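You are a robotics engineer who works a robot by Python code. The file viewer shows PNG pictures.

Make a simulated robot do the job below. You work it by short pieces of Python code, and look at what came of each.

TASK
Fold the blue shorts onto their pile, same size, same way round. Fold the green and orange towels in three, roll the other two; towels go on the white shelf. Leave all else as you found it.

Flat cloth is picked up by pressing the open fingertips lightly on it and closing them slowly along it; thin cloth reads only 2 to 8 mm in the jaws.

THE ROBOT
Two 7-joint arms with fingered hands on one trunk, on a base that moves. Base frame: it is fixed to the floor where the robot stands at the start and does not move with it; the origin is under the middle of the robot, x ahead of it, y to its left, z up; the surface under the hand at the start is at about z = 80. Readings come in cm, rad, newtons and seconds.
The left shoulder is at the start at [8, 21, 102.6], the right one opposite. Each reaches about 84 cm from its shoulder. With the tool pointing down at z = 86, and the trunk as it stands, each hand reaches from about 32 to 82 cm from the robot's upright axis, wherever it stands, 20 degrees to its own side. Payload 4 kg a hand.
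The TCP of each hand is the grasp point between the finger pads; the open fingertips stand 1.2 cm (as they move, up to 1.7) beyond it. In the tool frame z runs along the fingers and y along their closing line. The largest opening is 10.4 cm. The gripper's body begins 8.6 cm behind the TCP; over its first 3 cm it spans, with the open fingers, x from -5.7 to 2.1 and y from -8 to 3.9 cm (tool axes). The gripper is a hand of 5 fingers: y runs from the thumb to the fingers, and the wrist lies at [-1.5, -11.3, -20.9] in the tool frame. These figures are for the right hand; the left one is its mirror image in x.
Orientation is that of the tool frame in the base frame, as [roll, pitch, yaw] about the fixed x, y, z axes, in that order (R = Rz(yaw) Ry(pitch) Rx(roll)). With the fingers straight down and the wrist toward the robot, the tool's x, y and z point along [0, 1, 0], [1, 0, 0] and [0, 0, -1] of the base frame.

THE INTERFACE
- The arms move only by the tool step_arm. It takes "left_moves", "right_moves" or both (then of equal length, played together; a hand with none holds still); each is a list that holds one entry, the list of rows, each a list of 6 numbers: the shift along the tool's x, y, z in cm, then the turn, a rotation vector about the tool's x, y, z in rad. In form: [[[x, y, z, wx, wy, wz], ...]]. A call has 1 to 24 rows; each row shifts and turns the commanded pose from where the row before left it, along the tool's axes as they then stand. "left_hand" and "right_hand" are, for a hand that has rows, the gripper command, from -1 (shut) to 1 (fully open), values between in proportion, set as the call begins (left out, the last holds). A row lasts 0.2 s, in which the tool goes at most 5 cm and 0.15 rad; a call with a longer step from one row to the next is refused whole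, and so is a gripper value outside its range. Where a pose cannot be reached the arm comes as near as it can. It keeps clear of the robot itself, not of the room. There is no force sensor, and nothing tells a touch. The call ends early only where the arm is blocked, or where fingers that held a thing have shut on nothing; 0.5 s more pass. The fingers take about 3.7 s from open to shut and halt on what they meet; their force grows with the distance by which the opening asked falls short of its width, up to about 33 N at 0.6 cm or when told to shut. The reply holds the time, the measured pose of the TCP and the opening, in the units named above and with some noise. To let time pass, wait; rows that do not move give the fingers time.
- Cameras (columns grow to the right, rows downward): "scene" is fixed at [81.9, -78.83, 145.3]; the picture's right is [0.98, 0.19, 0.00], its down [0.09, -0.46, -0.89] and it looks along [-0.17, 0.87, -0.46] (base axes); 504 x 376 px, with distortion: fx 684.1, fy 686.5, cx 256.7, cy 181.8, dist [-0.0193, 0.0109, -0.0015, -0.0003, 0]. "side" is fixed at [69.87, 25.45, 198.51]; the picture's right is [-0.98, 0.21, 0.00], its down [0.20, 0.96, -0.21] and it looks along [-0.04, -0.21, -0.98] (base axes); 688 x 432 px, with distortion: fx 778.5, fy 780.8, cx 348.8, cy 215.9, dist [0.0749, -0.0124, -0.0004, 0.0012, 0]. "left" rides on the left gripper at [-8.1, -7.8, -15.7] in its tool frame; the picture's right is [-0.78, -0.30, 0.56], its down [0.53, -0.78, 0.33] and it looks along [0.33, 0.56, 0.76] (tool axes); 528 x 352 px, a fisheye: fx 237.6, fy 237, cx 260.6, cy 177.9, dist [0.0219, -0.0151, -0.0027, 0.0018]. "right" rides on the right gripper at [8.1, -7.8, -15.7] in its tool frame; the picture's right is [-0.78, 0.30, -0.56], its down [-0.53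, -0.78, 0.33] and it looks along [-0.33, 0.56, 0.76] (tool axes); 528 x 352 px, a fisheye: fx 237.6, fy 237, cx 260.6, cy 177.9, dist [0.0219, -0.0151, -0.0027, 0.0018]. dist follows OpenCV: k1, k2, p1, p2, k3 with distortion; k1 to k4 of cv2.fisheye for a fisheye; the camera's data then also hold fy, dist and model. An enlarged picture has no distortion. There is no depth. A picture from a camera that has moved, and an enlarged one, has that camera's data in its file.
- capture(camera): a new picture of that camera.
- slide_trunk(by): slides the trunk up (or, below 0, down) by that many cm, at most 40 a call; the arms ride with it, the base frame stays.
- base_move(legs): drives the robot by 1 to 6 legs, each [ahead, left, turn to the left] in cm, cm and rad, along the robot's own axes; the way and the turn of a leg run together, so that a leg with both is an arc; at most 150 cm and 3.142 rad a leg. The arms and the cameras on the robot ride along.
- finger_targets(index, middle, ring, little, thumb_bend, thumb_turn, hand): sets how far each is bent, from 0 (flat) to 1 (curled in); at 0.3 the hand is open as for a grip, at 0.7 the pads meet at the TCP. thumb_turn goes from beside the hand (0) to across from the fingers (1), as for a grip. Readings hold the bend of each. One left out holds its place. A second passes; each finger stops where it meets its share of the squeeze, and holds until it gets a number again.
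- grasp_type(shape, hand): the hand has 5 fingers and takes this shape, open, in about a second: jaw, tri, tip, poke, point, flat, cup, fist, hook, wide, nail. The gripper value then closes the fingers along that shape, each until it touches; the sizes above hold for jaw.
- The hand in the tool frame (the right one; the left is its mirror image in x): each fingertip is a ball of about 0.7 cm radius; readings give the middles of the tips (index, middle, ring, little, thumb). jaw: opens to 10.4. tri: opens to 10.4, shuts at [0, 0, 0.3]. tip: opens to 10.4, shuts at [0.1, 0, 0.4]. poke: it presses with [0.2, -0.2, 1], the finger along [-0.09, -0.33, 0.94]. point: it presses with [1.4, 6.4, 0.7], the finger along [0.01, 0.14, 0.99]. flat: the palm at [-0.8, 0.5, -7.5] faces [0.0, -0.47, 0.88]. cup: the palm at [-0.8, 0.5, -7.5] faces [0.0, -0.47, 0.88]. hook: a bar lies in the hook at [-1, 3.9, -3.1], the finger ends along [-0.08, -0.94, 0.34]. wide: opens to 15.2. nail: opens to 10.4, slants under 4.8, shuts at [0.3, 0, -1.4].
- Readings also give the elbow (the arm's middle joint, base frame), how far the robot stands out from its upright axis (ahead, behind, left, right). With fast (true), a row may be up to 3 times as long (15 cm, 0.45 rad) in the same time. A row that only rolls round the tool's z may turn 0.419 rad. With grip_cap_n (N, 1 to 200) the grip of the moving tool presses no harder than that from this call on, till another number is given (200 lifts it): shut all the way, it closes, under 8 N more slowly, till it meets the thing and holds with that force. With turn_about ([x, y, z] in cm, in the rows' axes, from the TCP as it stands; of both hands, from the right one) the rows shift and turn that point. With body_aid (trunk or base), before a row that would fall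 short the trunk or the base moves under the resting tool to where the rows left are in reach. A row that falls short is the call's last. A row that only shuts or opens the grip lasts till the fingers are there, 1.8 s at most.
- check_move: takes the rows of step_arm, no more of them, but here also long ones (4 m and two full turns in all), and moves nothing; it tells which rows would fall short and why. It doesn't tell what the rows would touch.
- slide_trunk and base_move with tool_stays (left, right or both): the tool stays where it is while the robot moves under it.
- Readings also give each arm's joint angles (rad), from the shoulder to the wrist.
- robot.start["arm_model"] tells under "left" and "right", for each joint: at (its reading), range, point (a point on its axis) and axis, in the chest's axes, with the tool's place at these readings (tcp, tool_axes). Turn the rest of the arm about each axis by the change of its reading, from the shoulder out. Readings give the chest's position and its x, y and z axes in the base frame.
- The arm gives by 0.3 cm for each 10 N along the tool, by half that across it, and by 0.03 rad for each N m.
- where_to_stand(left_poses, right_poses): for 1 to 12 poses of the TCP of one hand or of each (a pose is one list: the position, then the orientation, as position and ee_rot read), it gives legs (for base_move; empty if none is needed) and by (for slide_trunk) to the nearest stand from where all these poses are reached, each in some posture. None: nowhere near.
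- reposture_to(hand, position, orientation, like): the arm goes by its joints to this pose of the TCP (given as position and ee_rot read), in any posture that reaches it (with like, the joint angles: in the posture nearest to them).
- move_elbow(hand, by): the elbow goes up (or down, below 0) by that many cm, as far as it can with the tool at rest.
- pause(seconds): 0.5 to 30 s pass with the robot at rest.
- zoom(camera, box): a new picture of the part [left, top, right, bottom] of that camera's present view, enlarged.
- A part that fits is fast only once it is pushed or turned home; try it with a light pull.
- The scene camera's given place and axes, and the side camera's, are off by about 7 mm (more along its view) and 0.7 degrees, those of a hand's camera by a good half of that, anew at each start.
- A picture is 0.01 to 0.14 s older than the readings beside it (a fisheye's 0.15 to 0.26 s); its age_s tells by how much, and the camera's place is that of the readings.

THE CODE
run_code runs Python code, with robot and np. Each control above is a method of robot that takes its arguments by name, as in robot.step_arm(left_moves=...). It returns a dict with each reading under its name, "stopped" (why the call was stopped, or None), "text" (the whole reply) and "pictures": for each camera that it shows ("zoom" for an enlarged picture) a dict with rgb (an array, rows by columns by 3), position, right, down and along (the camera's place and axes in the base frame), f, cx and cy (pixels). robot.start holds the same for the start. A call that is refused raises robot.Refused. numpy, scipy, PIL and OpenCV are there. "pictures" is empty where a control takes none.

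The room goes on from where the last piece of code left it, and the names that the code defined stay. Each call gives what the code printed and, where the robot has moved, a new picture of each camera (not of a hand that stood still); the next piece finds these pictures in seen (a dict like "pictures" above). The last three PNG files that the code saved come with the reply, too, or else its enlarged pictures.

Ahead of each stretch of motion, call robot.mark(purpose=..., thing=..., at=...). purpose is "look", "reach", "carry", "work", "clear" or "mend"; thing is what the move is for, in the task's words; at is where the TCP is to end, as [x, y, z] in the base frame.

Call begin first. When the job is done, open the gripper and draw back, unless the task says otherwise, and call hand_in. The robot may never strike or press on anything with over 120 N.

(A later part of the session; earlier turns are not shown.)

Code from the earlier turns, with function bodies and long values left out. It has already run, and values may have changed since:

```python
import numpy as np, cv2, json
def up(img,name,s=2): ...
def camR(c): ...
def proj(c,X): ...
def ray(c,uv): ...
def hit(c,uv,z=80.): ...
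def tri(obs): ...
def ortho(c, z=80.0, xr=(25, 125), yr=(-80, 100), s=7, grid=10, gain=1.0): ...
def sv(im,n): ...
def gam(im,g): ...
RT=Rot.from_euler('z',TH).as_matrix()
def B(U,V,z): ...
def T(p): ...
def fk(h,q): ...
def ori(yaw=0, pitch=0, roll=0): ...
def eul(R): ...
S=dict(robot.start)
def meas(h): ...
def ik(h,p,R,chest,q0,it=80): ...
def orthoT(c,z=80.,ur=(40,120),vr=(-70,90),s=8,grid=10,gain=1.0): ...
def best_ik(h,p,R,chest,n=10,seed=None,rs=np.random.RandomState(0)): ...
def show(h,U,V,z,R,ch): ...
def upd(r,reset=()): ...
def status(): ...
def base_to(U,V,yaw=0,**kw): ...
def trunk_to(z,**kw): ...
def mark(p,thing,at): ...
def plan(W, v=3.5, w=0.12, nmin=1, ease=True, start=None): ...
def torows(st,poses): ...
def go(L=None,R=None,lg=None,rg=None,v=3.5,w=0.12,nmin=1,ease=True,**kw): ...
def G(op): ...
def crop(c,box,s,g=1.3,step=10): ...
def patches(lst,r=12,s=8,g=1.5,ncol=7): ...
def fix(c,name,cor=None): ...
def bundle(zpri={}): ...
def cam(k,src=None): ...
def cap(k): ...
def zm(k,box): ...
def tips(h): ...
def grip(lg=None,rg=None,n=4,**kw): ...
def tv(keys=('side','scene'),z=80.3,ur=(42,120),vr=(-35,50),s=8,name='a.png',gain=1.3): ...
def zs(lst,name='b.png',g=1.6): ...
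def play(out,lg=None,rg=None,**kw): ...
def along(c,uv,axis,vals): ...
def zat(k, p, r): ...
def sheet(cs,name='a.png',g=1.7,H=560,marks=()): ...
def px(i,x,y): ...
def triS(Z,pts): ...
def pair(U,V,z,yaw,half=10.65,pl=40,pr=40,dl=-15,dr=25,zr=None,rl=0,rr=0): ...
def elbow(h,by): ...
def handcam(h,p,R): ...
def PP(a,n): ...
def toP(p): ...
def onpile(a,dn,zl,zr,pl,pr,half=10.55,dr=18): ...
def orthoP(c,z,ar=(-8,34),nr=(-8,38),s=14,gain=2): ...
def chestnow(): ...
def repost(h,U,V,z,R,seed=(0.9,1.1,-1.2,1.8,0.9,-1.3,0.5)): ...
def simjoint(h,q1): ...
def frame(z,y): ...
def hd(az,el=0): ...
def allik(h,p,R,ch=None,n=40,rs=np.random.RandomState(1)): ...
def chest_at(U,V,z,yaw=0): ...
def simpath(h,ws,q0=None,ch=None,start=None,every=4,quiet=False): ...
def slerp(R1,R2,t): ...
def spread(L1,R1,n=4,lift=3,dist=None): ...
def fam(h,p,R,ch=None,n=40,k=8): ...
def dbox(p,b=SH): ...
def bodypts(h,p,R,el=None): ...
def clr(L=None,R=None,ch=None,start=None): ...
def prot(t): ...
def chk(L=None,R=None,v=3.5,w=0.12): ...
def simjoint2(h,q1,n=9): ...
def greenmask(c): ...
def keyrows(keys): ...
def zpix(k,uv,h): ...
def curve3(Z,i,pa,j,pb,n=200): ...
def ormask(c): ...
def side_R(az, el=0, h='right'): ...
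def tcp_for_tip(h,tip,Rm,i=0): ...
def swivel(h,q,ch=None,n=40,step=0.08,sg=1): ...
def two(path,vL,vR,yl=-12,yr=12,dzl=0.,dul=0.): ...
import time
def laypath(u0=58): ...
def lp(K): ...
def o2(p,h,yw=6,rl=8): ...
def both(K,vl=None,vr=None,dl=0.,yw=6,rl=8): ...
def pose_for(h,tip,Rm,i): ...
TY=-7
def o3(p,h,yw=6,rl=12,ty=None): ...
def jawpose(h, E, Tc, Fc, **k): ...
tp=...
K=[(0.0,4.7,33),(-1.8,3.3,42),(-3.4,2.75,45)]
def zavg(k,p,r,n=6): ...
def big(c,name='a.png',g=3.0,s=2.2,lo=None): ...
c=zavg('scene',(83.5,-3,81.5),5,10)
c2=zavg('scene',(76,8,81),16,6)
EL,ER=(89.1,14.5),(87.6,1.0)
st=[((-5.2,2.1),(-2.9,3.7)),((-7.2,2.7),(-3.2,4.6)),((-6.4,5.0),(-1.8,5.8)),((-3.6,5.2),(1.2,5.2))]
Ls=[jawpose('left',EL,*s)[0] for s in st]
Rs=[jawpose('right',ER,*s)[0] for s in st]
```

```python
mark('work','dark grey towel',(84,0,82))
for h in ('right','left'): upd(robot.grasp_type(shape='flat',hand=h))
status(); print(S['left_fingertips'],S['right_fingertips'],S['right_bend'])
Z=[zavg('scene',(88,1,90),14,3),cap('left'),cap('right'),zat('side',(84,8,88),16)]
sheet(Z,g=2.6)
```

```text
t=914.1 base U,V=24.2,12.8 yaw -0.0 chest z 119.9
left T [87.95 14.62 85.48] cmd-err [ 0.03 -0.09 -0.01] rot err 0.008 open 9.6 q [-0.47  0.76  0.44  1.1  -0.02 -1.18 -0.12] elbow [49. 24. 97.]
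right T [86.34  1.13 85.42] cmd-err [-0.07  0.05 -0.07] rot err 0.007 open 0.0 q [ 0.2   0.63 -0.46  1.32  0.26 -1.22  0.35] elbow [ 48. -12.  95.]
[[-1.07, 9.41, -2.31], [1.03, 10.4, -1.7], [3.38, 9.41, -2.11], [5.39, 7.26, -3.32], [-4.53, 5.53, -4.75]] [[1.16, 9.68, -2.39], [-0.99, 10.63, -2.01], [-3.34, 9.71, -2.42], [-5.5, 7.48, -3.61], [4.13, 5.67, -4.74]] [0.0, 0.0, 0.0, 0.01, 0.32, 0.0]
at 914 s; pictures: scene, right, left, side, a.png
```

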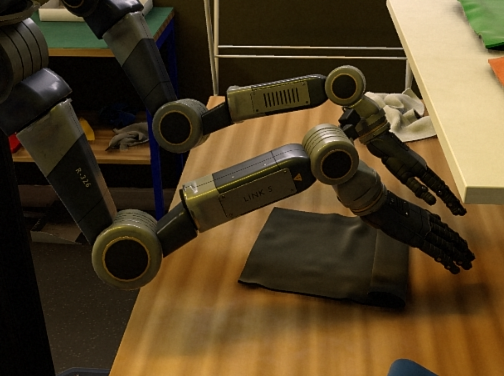

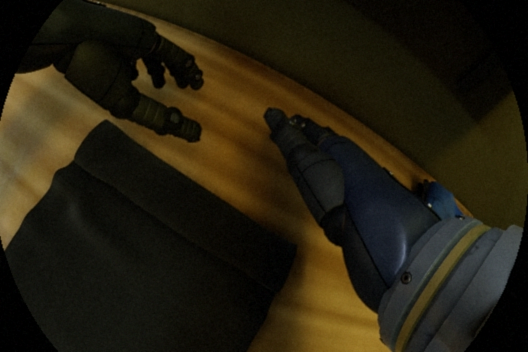

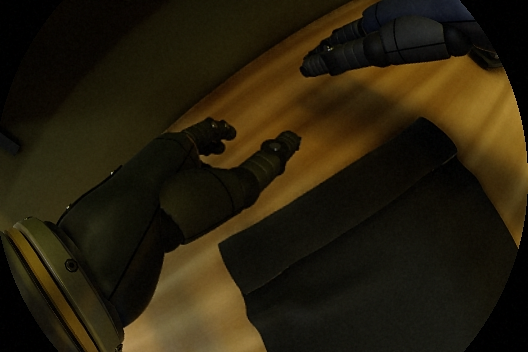

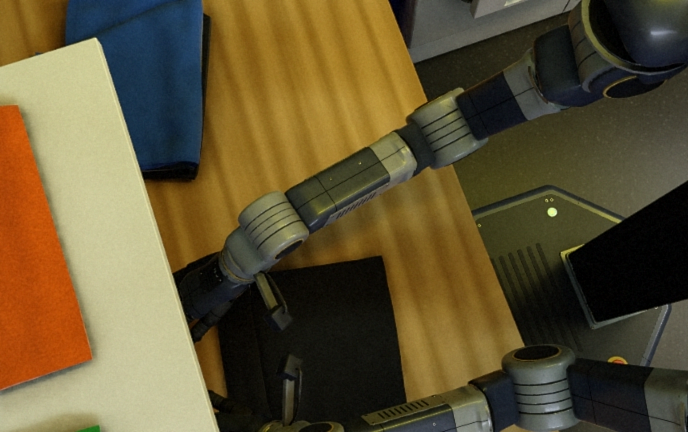

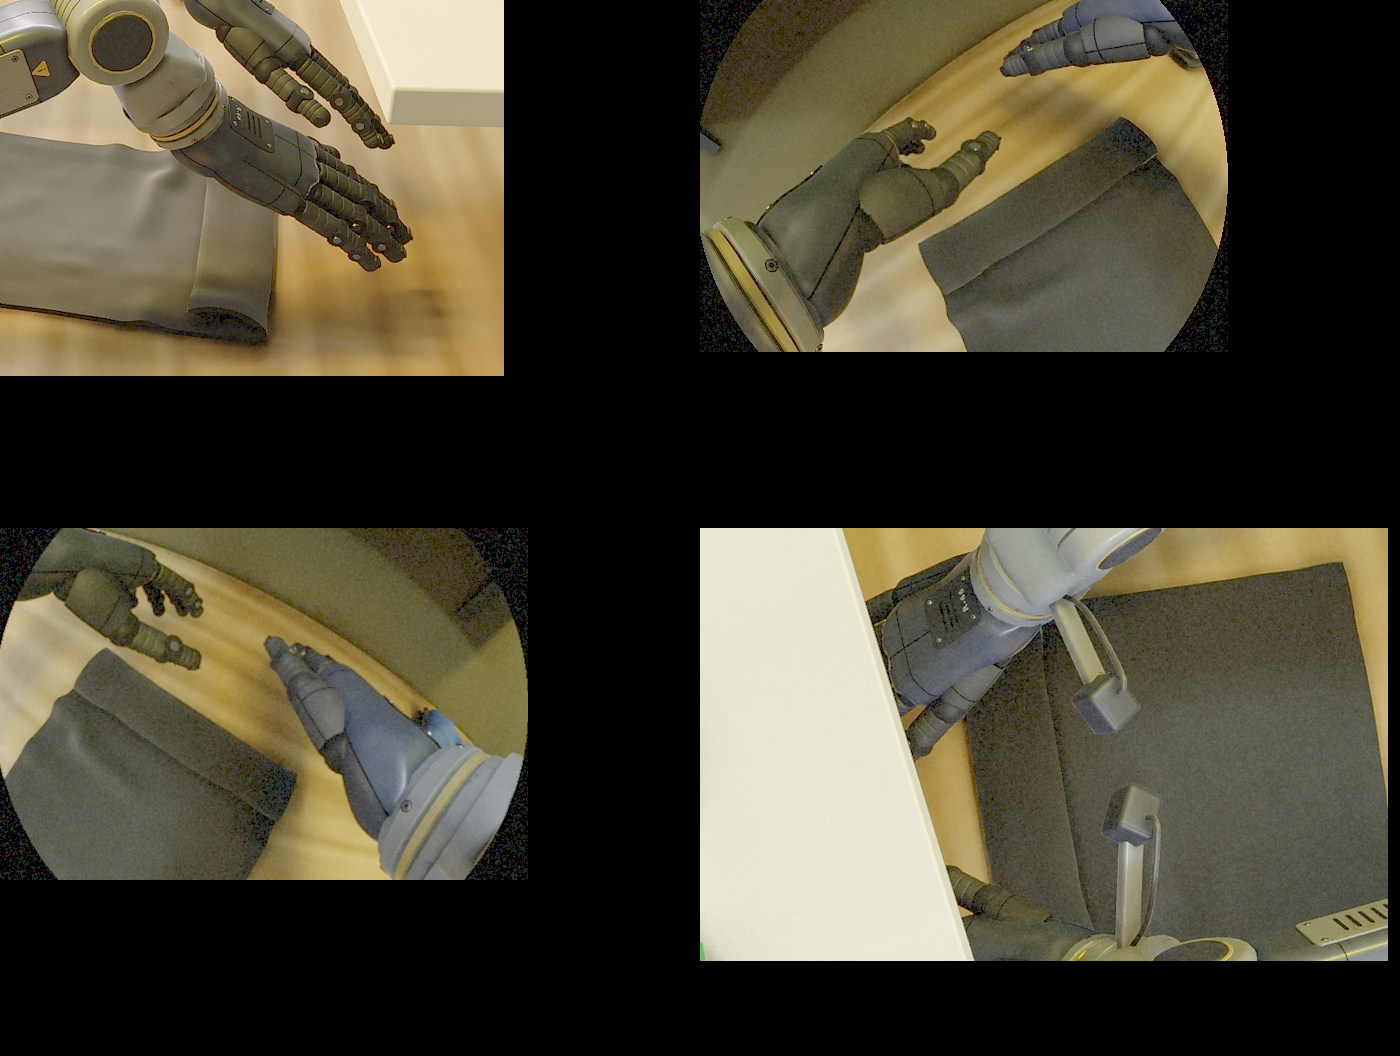

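```python
def fp(h,C,x,hh,a=1.0,p=20,yw=15,half=7.3,ty=None,dx=0.):
    # flat hand: point a of the middle finger's underside at x (along the towel, from C) and height hh
    s=1 if h=='right' else -1; t=np.radians(TY if ty is None else ty); Rm=ori(np.degrees(t)+s*yw,p); n=-5.85 if h=='right' else -5.65
    loc=np.array([-s*1.0,0.88*a-0.47*n,0.47*a+0.88*n]); b=-s*half
    P=np.array([C[0]+(x+dx)*np.cos(t)-b*np.sin(t),C[1]+(x+dx)*np.sin(t)+b*np.cos(t),80+hh])
    return (*(P-RT.T@Rm@loc),Rm)
C0=(85.2,8.0)
K=[(0,4.6),(0,2.25),(-1.2,2.25),(-2.6,2.75),(-4.2,3.15)]
Ls=[fp('left',C0,*k) for k in K]; Rs=[fp('right',C0,*k) for k in K]
print([np.round(p[:3],1) for p in Ls+Rs]); simpath('left',Ls,every=6); simpath('right',Rs,every=6)
if chk(L=Ls,R=Rs) and clr(L=Ls,R=Rs)>2:
    mark('work','dark grey towel',Rs[-1][:3])
    go(L=Ls[:2],R=Rs[:2],v=1.8)
    Za=[zavg('scene',(84,-2,82),7,3)]
    go(L=Ls[2:],R=Rs[2:],v=0.8)
    status()
    Z=Za+[zavg('scene',(84,-2,82),7,3),zavg('left',(84,8,82),11,3),zavg('right',(84,8,82),11,3)]
    sheet(Z,g=3.0)
```

```text
[array([84.1, 15. , 79.2]), array([84.1, 15. , 76.8]), array([82.9, 15.1, 76.8]), array([81.5, 15.3, 77.3]), array([79.9, 15.5, 77.7]), array([82.4,  1.5, 79. ]), array([82.4,  1.5, 76.6]), array([81.2,  1.6, 76.6]), array([79.8,  1.8, 77.1]), array([78.2,  2. , 77.5])]
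  [87. 15. 85.] [-0.49  0.71  0.44  1.16 -0.   -1.16 -0.14] e0.0 elbow [48. 24. 96.]
  [80. 15. 78.] [-0.65  0.19  0.4   1.44  0.13 -0.63 -0.24] e0.0 elbow [35. 31. 90.]
  [86.  1. 85.] [ 0.21  0.57 -0.47  1.38  0.22 -1.18  0.34] e0.0 elbow [ 47. -12.  94.]
  [78.  2. 78.] [ 0.31  0.05 -0.56  1.58 -0.13 -0.63  0.19] e0.0 elbow [32. -9. 90.]
7 rows; every row is in reach
left shelf clr [ 7.9 11.4 15.5 19.6 22.5 24.  24.9] min 7.9 | table clr min -1.4
right shelf clr [10.6 14.1 18.2 22.1 24.9 26.1 26.5] min 10.6 | table clr min -1.6
t=918.1 base U,V=24.2,12.8 yaw -0.0 chest z 119.9
left T [79.93 15.46 77.63] cmd-err [ 0.03 -0.03 -0.08] rot err 0.008 open 0.0 q [-0.62  0.19  0.37  1.44  0.13 -0.62 -0.23] elbow [35. 31. 90.]
right T [78.07  2.02 77.48] cmd-err [-0.14  0.01 -0.03] rot err 0.007 open 0.0 q [ 0.29  0.04 -0.53  1.58 -0.13 -0.64  0.18] elbow [32. -9. 90.]
at 918 s; pictures: scene, right, left, side, a.png
```

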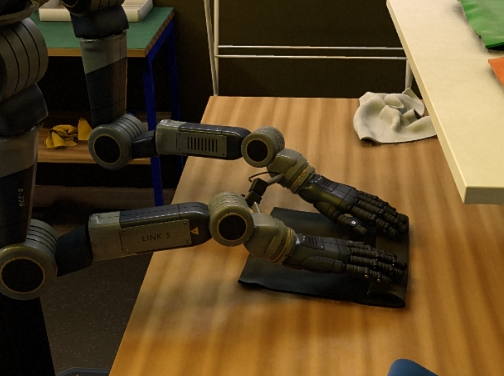

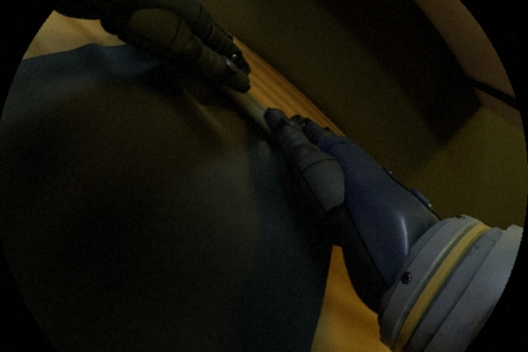

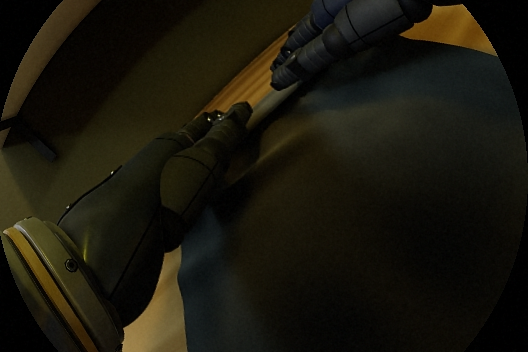

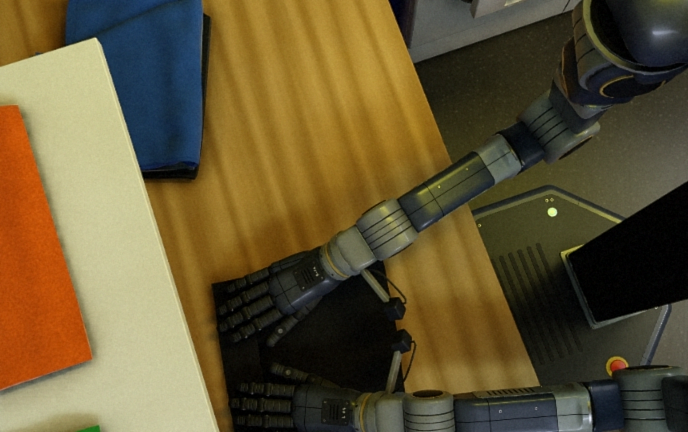

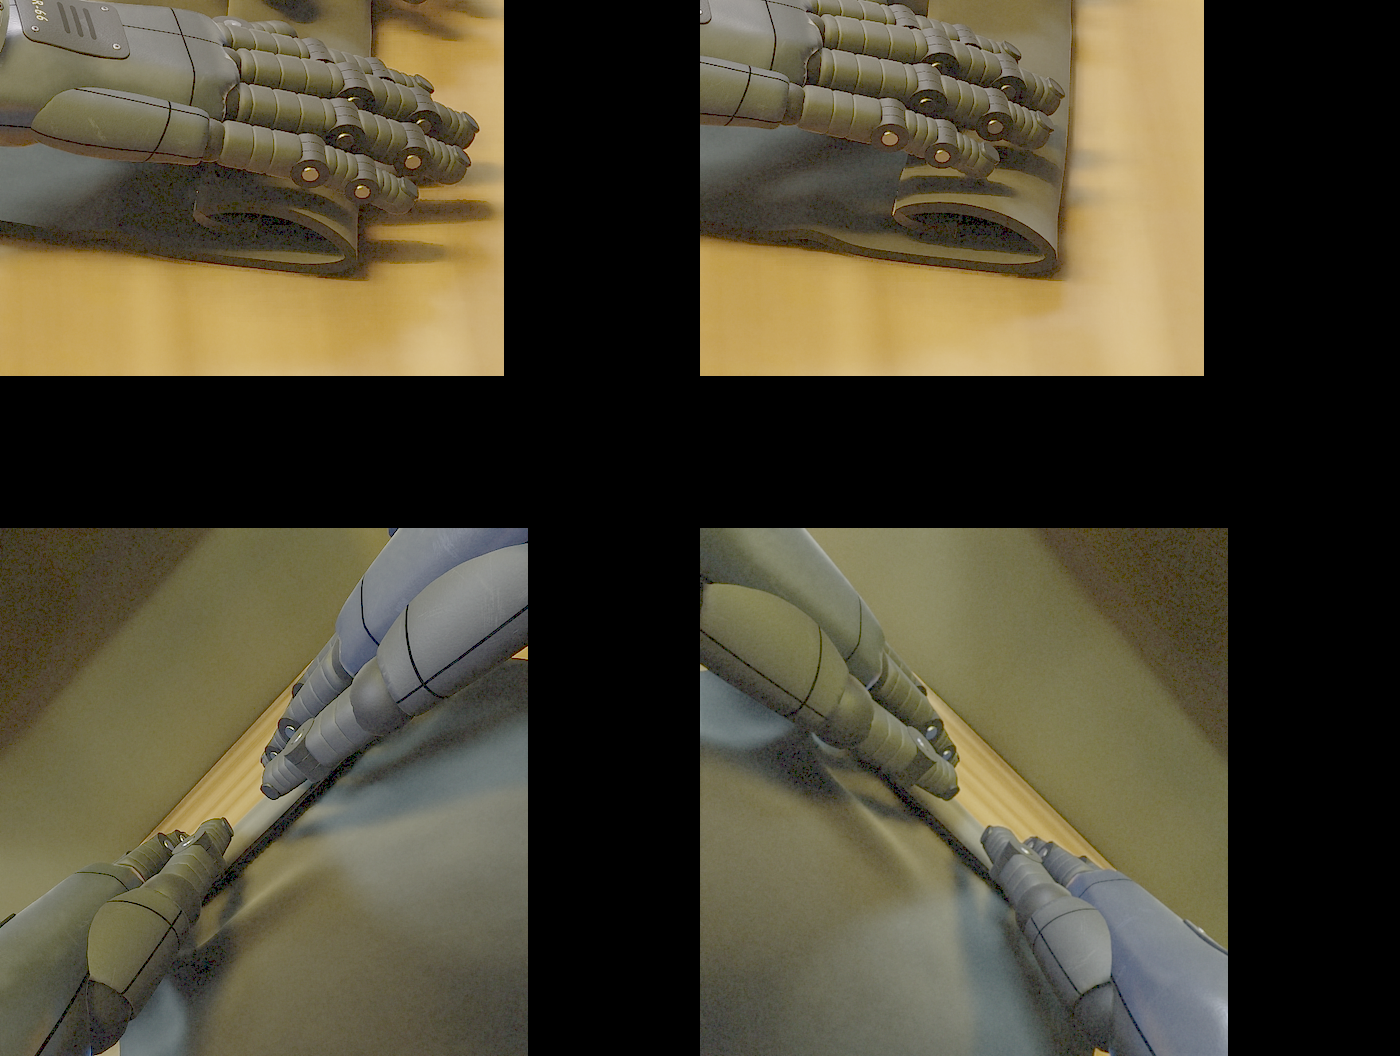

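```python
K=[(1.3,2.5),(1.0,1.6),(-1.5,1.7),(-3.2,2.1)]
Ls=[fp('left',C0,*k,a=7.2,p=14,half=6.2,yw=14) for k in K]; Rs=[fp('right',C0,*k,a=7.2,p=14,half=6.2,yw=14) for k in K]
print([np.round(p[:3],1) for p in Ls+Rs])
if chk(L=Ls,R=Rs):
    mark('work','dark grey towel',Rs[-1][:3])
    go(L=Ls[:3],R=Rs[:3],v=0.7)
    Za=[zavg('scene',(84,-2,82),7,3)]
    go(L=Ls[3:],R=Rs[3:],v=0.7)
    status(); print(tips('left'),tips('right'))
    Z=Za+[zavg('scene',(84,-2,82),7,3),zavg('left',(84,8,82),11,3),zat('side',(80,8,82),14)]
    sheet(Z,g=3.0)
```

```text
[array([79.1, 16.1, 78.8]), array([78.8, 16.1, 77.9]), array([76.3, 16.4, 78. ]), array([74.6, 16.6, 78.4]), array([77.3,  1.7, 78.6]), array([77. ,  1.7, 77.7]), array([74.5,  2. , 77.8]), array([72.8,  2.2, 78.2])]
4 rows; every row is in reach
t=922.0 base U,V=24.2,12.8 yaw -0.0 chest z 119.9
left T [74.72 16.63 78.28] cmd-err [ 0.08  0.03 -0.1 ] rot err 0.008 open 0.0 q [-0.67  0.08  0.35  1.63  0.04 -0.81 -0.08] elbow [32. 33. 90.]
right T [72.68  2.21 78.16] cmd-err [-0.14  0.   -0.03] rot err 0.006 open 0.0 q [ 0.28 -0.08 -0.52  1.76 -0.17 -0.81  0.16] elbow [28. -8. 90.]
[[82.39 12.39 83.05]
 [84.23 13.99 82.86]
 [84.11 16.58 83.04]
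 [82.69 19.46 83.62]
 [77.17 11.2  84.21]] [[81.29  4.48 82.78]
 [82.57  2.47 82.65]
 [81.88  0.01 82.83]
 [79.72 -2.43 83.46]
 [76.5   6.87 84.1 ]]
at 922 s; pictures: scene, right, left, side, a.png
```

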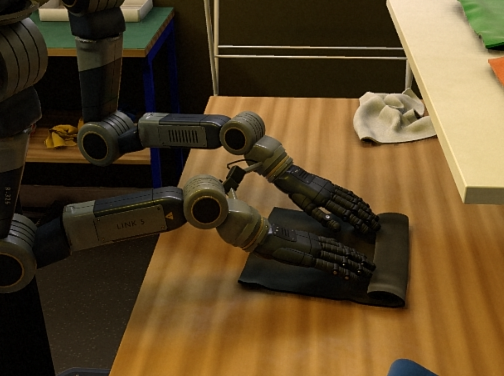

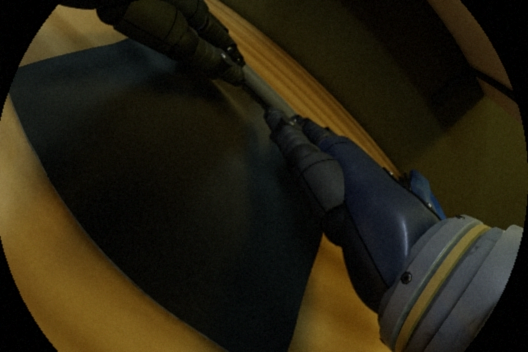

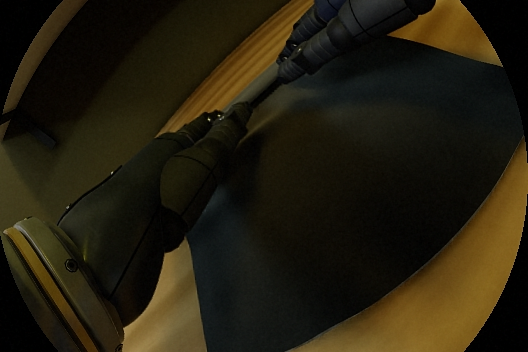

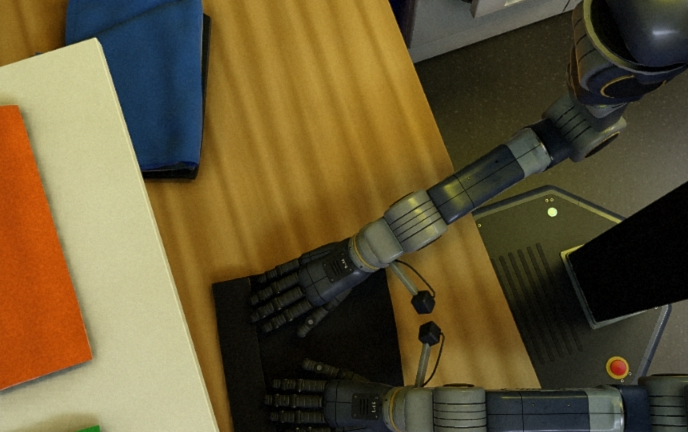

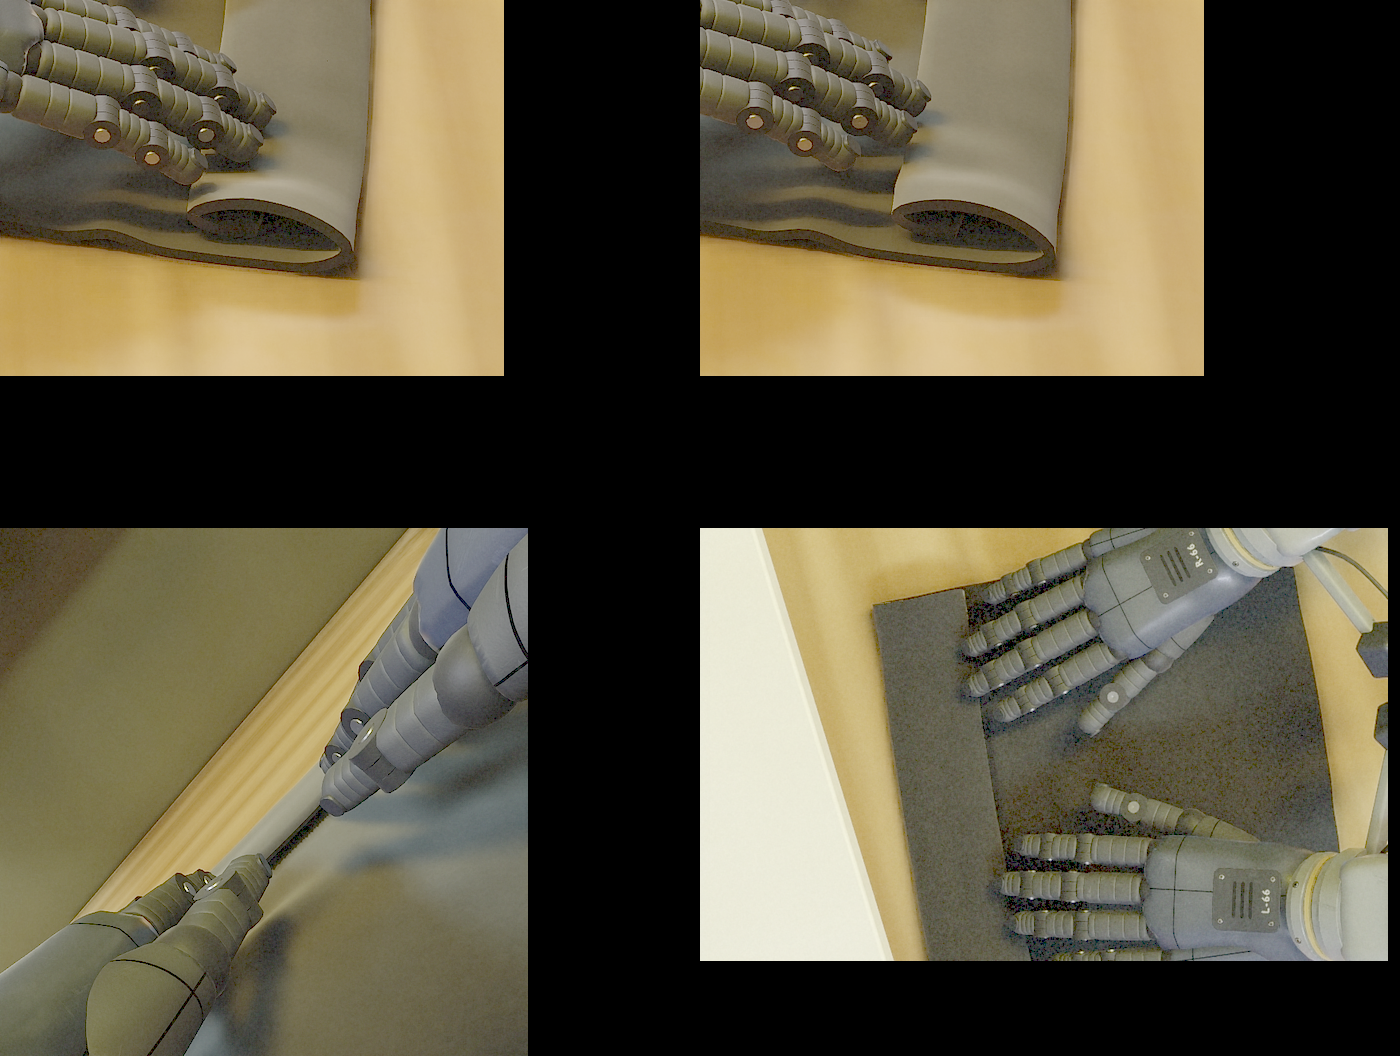

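```python
print('near',T(hit(cap('side'),(385,256),80.5)))
Ls=[(68,18,86,o3(12,'left',10,0)),(60,20.5,90,o3(8,'left',8,0))]; Rs=[(66,2,86,o3(12,'right',10,0)),(58,2,90,o3(8,'right',8,0))]
simpath('left',Ls,every=6); simpath('right',Rs,every=6)
if chk(L=Ls,R=Rs):
    mark('reach','dark grey towel',(63,2,81))
    go(L=Ls,R=Rs,v=3)
    for h in ('right','left'): upd(robot.grasp_type(shape='jaw',hand=h))
    base_to(30,13)
    status()
    tv(('side','scene','left','right'),z=80.5,ur=(55,95),vr=(-12,32),s=14,gain=2.5)
```

```text
near [61.07  0.1  80.5 ]
  [74. 17. 80.] [-0.68  0.07  0.35  1.68  0.01 -0.86 -0.04] e0.0 elbow [32. 33. 90.]
  [61. 20. 90.] [-0.77 -0.15  0.26  2.29 -0.14 -1.37  0.23] e0.0 elbow [27. 38. 91.]
  [60. 20. 90.] [-0.77 -0.18  0.25  2.33 -0.15 -1.4   0.25] e0.0 elbow [27. 38. 91.]
  [72.  2. 79.] [ 0.28 -0.08 -0.53  1.8  -0.18 -0.86  0.18] e0.0 elbow [28. -8. 90.]
  [59.  2. 90.] [ 0.18 -0.32 -0.65  2.36 -0.45 -1.33  0.28] e0.0 elbow [21. -8. 92.]
  [58.  2. 90.] [ 0.17 -0.36 -0.67  2.4  -0.49 -1.35  0.29] e0.0 elbow [20. -8. 92.]
8 rows; every row is in reach
t=928.1 base U,V=30.2,12.6 yaw 0.6 chest z 120.0
left T [65.9  20.84 89.82] cmd-err [0. 0. 0.] rot err 0.000 open 10.19 q [-0.81 -0.2   0.28  2.34 -0.16 -1.38  0.26] elbow [32. 39. 91.]
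right T [63.78  2.23 90.07] cmd-err [0. 0. 0.] rot err 0.000 open 9.63 q [ 0.2  -0.38 -0.69  2.4  -0.49 -1.34  0.27] elbow [26. -7. 93.]
at 929 s; pictures: scene, right, left, side, a.png
```

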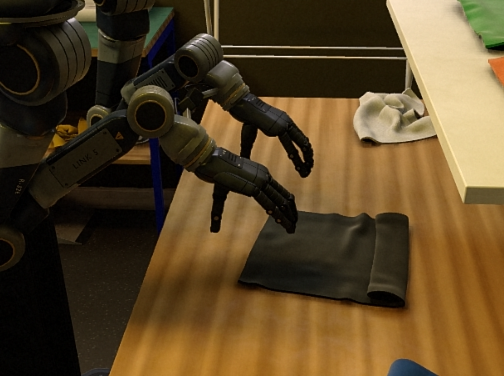

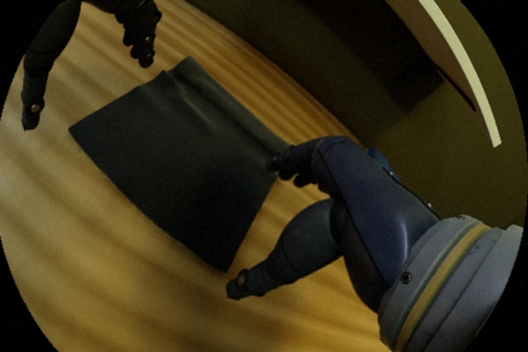

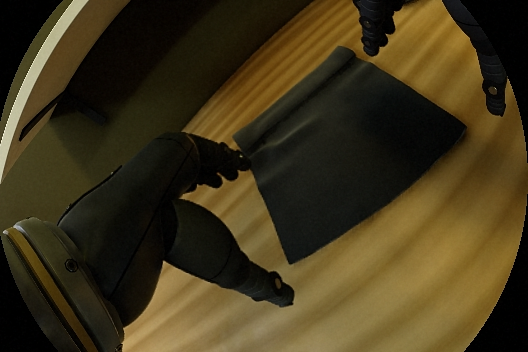

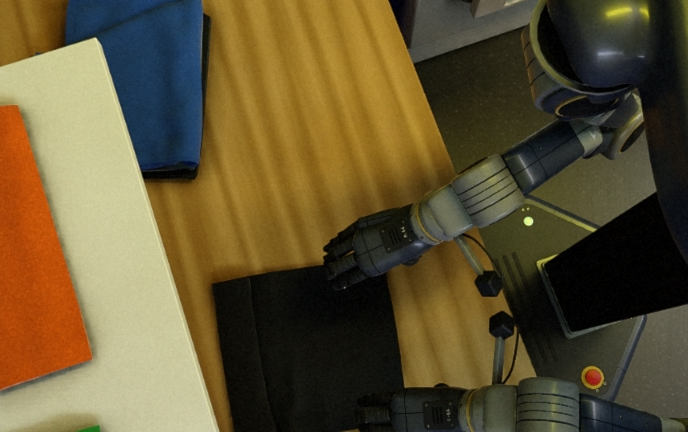

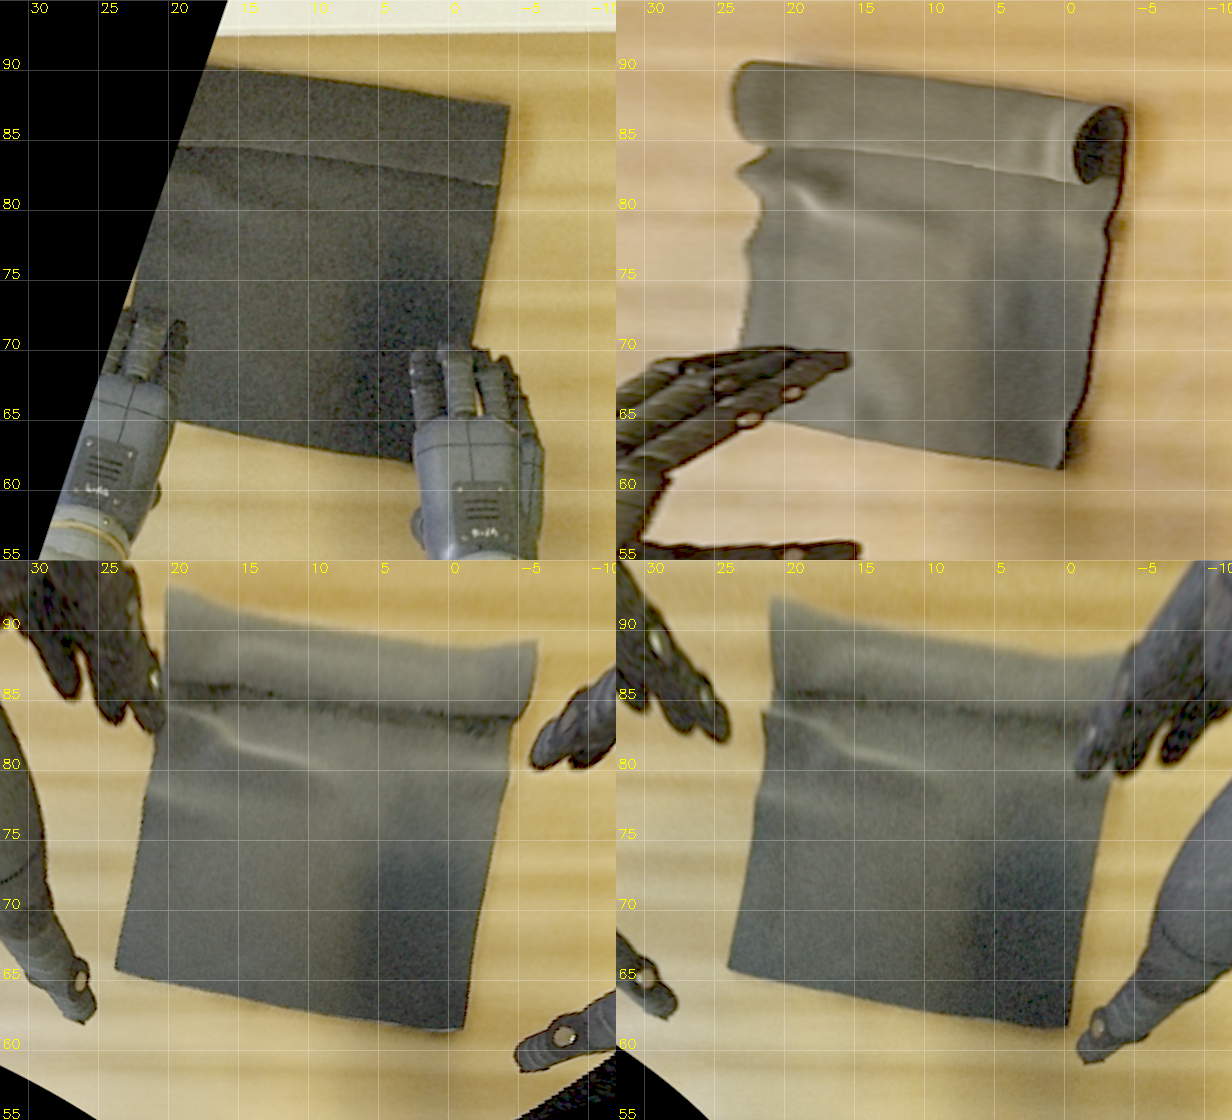

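```python
TY=-9
def tq(h,F,x,hh,p,half=8.0,yw=7,rl=8,ty=None,dx=0.):
    s=1 if h=='right' else -1; t=np.radians(TY if ty is None else ty); b=-s*half; x=x+dx
    return (F[0]+x*np.cos(t)-b*np.sin(t),F[1]+x*np.sin(t)+b*np.cos(t),80+hh,o3(p,h,yw,rl,ty))
def LR(F,K,dl=0.,**k): return [tq('left',F,*a,dx=dl,**k) for a in K],[tq('right',F,*a,**k) for a in K]
H0=(63.4,11.7)
Ls,Rs=LR(H0,[(1.7,3.2,3),(1.75,1.1,2.5)],dl=0.2)
print([np.round(p[:3],1) for p in Ls+Rs]); simpath('left',Ls,every=6); simpath('right',Rs,every=6)
if chk(L=Ls,R=Rs):
    mark('reach','dark grey towel',Rs[-1][:3])
    go(L=Ls[:1],R=Rs[:1],lg=G(4.2),rg=G(4.2),nmin=10)
    go(L=Ls[1:],R=Rs[1:],v=0.8)
    status(); print(tips('left'),tips('right'))
    grip(lg=-1,rg=-1,n=4,grip_cap_n=20)
    Ls,Rs=LR(H0,[(2.6,3.5,4),(5,6.5,6)],dl=0.2)
    mark('work','dark grey towel',Rs[-1][:3])
    go(L=Ls,R=Rs,v=1.6)
    status()
    Z=[zavg('scene',(74,5,84),17,2),zavg('left',(68,10,85),11,2),zavg('right',(68,12,85),11,2),zat('side',(76,10,82),18)]
    sheet(Z,g=2.8)
```

```text
[array([66.5, 19.3, 83.2]), array([66.6, 19.3, 81.1]), array([63.8,  3.5, 83.2]), array([63.9,  3.5, 81.1])]
  [66. 20. 89.] [-0.8  -0.2   0.29  2.3  -0.12 -1.35  0.26] e0.0 elbow [32. 39. 91.]
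  [67. 19. 81.] [-0.77 -0.25  0.32  2.07  0.07 -1.13  0.24] e0.0 elbow [31. 40. 91.]
  [64.  3. 89.] [ 0.2  -0.39 -0.68  2.37 -0.47 -1.31  0.29] e0.0 elbow [25. -7. 93.]
  [64.  4. 81.] [ 0.23 -0.49 -0.52  2.17 -0.28 -1.04  0.29] e0.0 elbow [23. -6. 94.]
5 rows; every row is in reach
t=936.1 base U,V=30.2,12.6 yaw 0.6 chest z 120.0
left T [66.58 19.24 81.39] cmd-err [ 0.   -0.06  0.29] rot err 0.016 open 4.37 q [-0.75 -0.26  0.3   2.09  0.05 -1.12  0.26] elbow [31. 40. 92.]
right T [63.93  3.46 81.37] cmd-err [ 0.06 -0.06  0.27] rot err 0.008 open 4.31 q [ 0.23 -0.49 -0.5   2.18 -0.28 -1.03  0.28] elbow [23. -6. 94.]
[[69.19 17.9  81.22]
 [69.43 19.53 81.15]
 [70.04 21.09 81.14]
 [70.65 22.65 82.19]
 [63.84 19.92 80.87]] [[66.84  4.02 81.23]
 [66.76  2.37 81.03]
 [66.68  0.67 81.13]
 [66.73 -1.01 82.16]
 [61.08  3.66 80.88]]
t=941.2 base U,V=30.2,12.6 yaw 0.6 chest z 120.0
left T [69.77 18.81 86.47] cmd-err [-0.02  0.03 -0.03] rot err 0.002 open 0.0 q [-0.72 -0.09  0.35  2.13  0.06 -1.29  0.17] elbow [34. 36. 90.]
right T [67.13  3.   86.48] cmd-err [ 0.04 -0.02 -0.02] rot err 0.006 open 0.0 q [ 0.26 -0.31 -0.57  2.26 -0.26 -1.23  0.31] elbow [27. -6. 92.]
at 941 s; pictures: scene, right, left, side, a.png
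```

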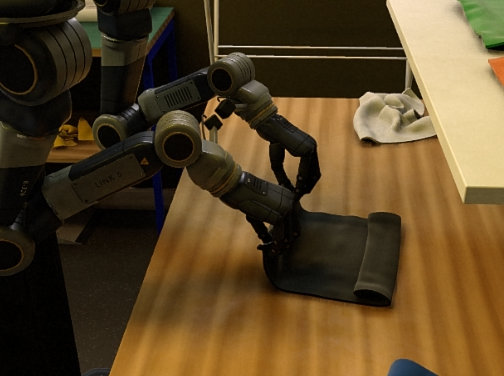

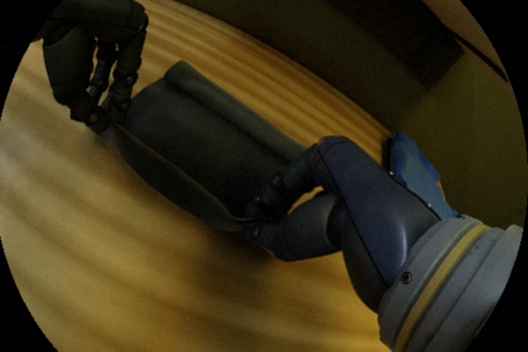

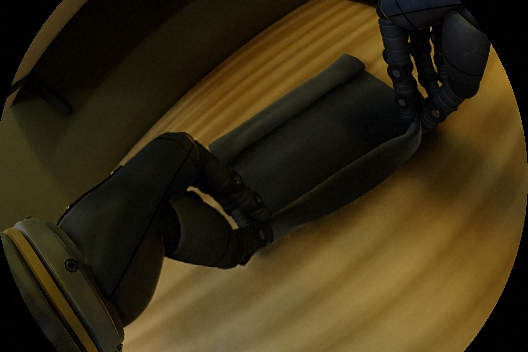

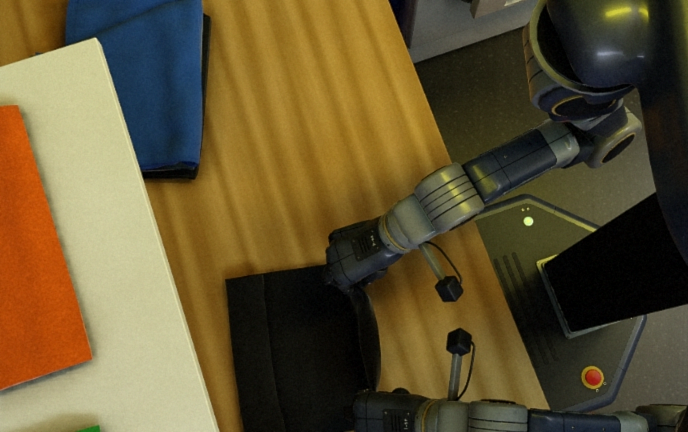

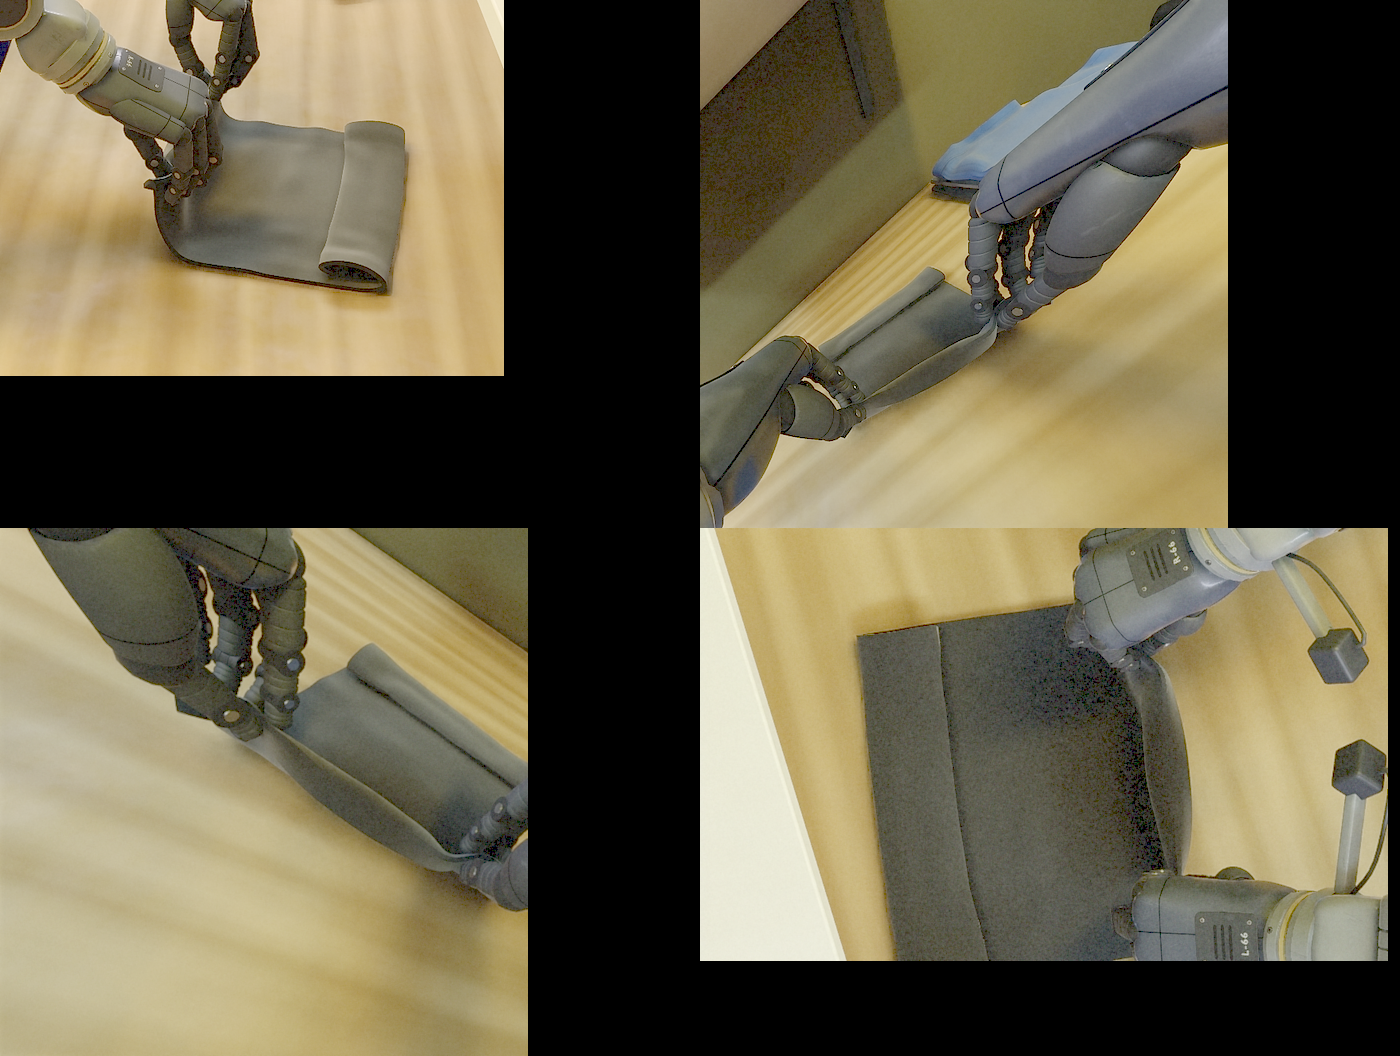

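```python
a=T(hit(Z[3],px(3,858,637),80.6)); b=T(hit(Z[3],px(3,895,955),80.6)); print(a,b,np.degrees(np.arctan2(b[0]-a[0],b[1]-a[1])))
print(T(hit(Z[3],px(3,938,626),81.9)),T(hit(Z[3],px(3,986,955),81.9)))
F0=(87.2,8.5)
K=[(-14,10,8),(-7,12,14),(0,10.3,16),(5.5,7,12),(8.3,4.6,7)]
Ls,Rs=LR(F0,K,half=8.1)
print([np.round(p[:3],1) for p in Ls+Rs]); simpath('left',Ls,every=6); simpath('right',Rs,every=6)
if chk(L=Ls,R=Rs) and clr(L=Ls,R=Rs)>2:
    mark('work','dark grey towel',Rs[-1][:3])
    go(L=Ls,R=Rs,v=2.0)
    time.sleep(0.5)
    status()
    Z=[zavg('scene',(88,-2,83),9,4),zavg('left',(87,8,83),12,2),zavg('right',(87,8,83),12,2),zat('side',(80,8,82),16)]
    sheet(Z,g=3.0)
```

```text
[85.28 -4.24 80.6 ] [89.19 17.41 80.6 ] 10.255928764668795
[79.59 -2.94 81.9 ] [83.2  19.37 81.9 ]
[array([74.6, 18.7, 90. ]), array([81.6, 17.6, 92. ]), array([88.5, 16.5, 90.3]), array([93.9, 15.6, 87. ]), array([96.7, 15.2, 84.6]), array([72.1,  2.7, 90. ]), array([79. ,  1.6, 92. ]), array([85.9,  0.5, 90.3]), array([91.4, -0.4, 87. ]), array([94.1, -0.8, 84.6])]
  [71. 19. 88.] [-0.71 -0.03  0.37  2.11  0.07 -1.32  0.13] e0.0 elbow [35. 35. 90.]
  [88. 17. 90.] [-0.57  0.45  0.42  1.61  0.06 -1.12 -0.11] e0.0 elbow [47. 27. 92.]
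  [97. 15. 85.] [-0.44  0.77  0.41  1.01 -0.   -0.99 -0.2 ] e0.0 elbow [55. 25. 97.]
  [68.  3. 87.] [ 0.26 -0.24 -0.6   2.24 -0.26 -1.28  0.34] e0.0 elbow [29. -7. 91.]
  [86.  1. 90.] [ 0.31  0.31 -0.58  1.82 -0.04 -1.17  0.43] e0.0 elbow [ 45. -12.  91.]
  [94. -1. 85.] [ 0.26  0.6  -0.54  1.3   0.16 -1.06  0.4 ] e0.0 elbow [ 53. -13.  94.]
11 rows; every row is in reach
left shelf clr [20.9 18.4 15.7 13.2 11.2 10.1  9.5  7.3  5.6  4.4  4.3] min 4.3 | table clr min 5.0
right shelf clr [23.4 20.8 18.  15.4 13.6 12.1 11.4 10.8  8.9  7.   6.3] min 6.3 | table clr min 4.7
t=945.1 base U,V=30.2,12.6 yaw 0.6 chest z 120.0
left T [96.69 15.13 84.54] cmd-err [ 0.03 -0.07 -0.06] rot err 0.004 open 0.0 q [-0.44  0.75  0.41  1.03 -0.   -1.   -0.2 ] elbow [55. 25. 97.]
right T [94.2  -0.9  84.58] cmd-err [ 0.07 -0.1  -0.02] rot err 0.006 open 0.0 q [ 0.26  0.59 -0.53  1.32  0.16 -1.06  0.39] elbow [ 53. -13.  94.]
at 945 s; pictures: scene, right, left, side, a.png
```

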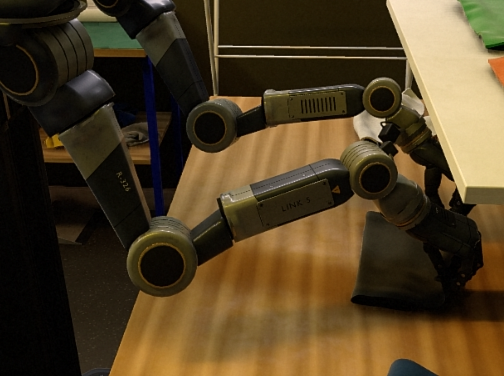

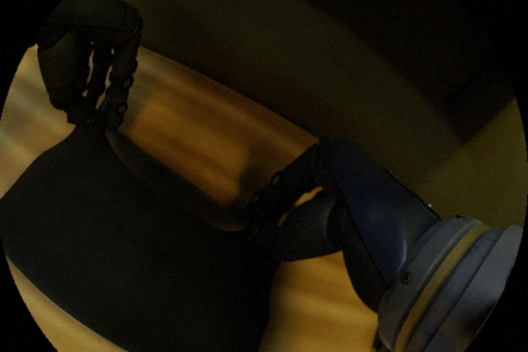

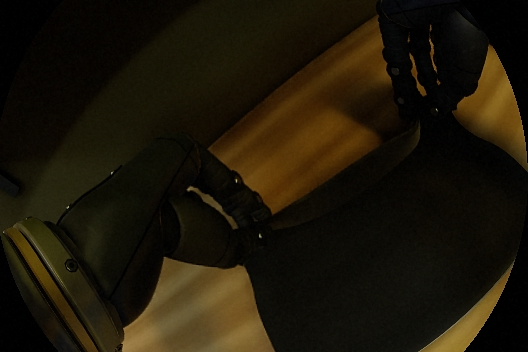

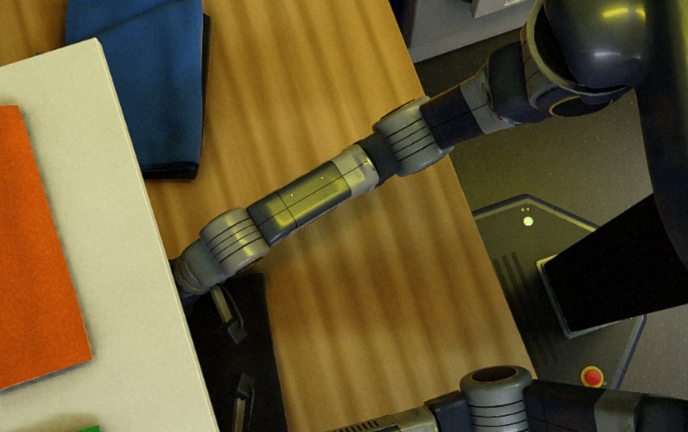

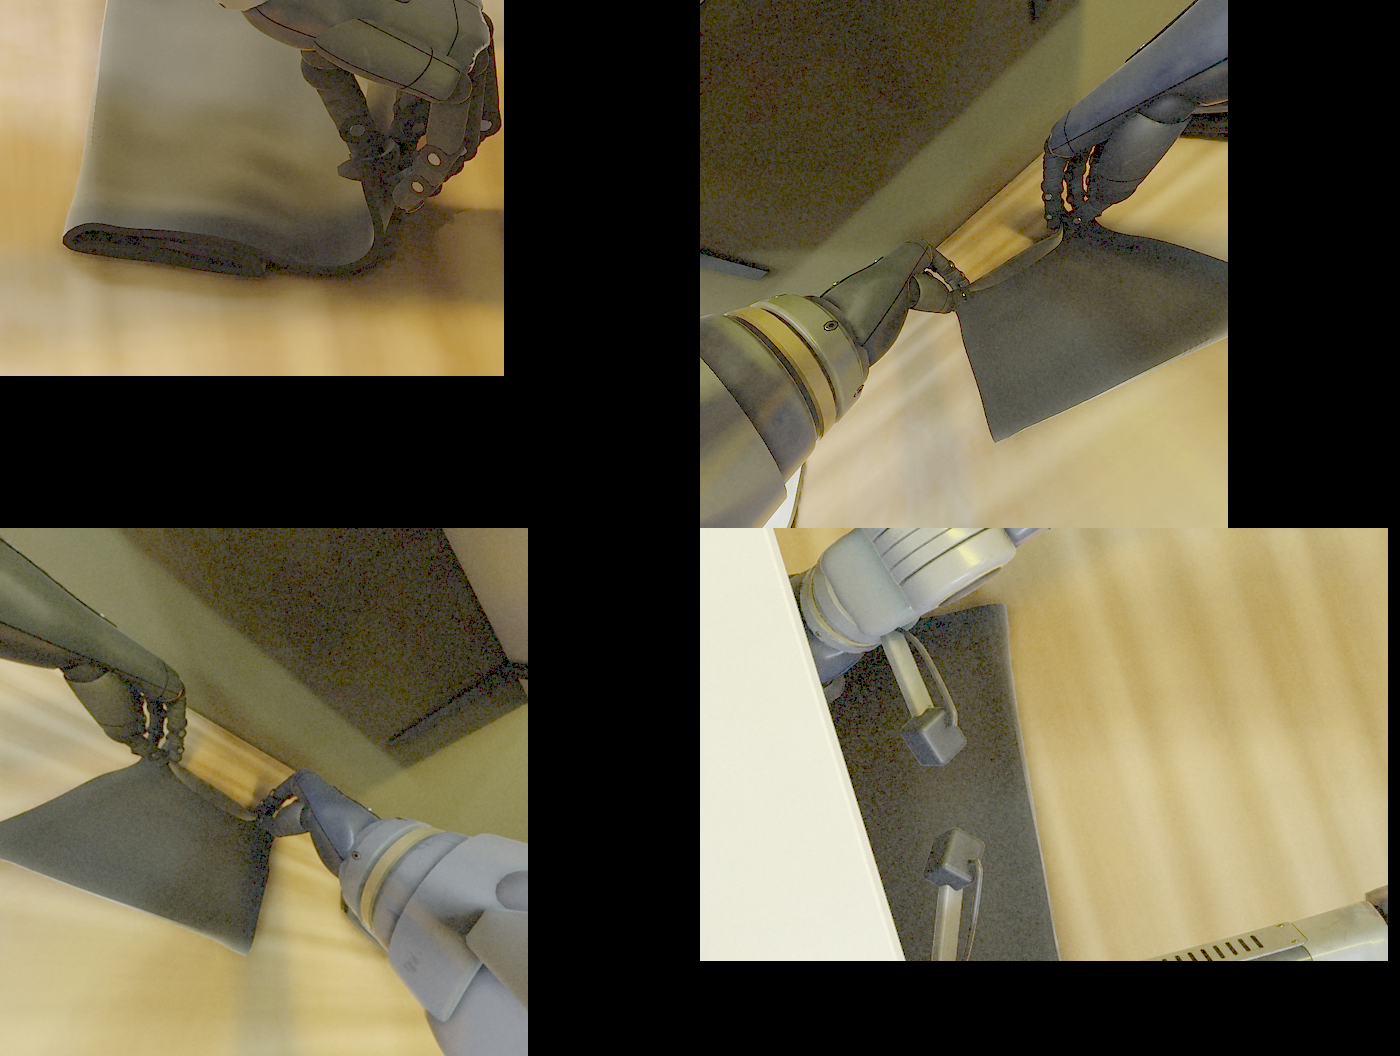

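```python
c=zavg('scene',(85,-3.5,81.5),6,24); big(c,g=1.5,lo=0.07)
c2=zavg('scene',(86,6,82),14,6); big(c2,'b.png',g=1.8,lo=0.25)
```

```text
at 945 s; pictures: a.png, b.png
```

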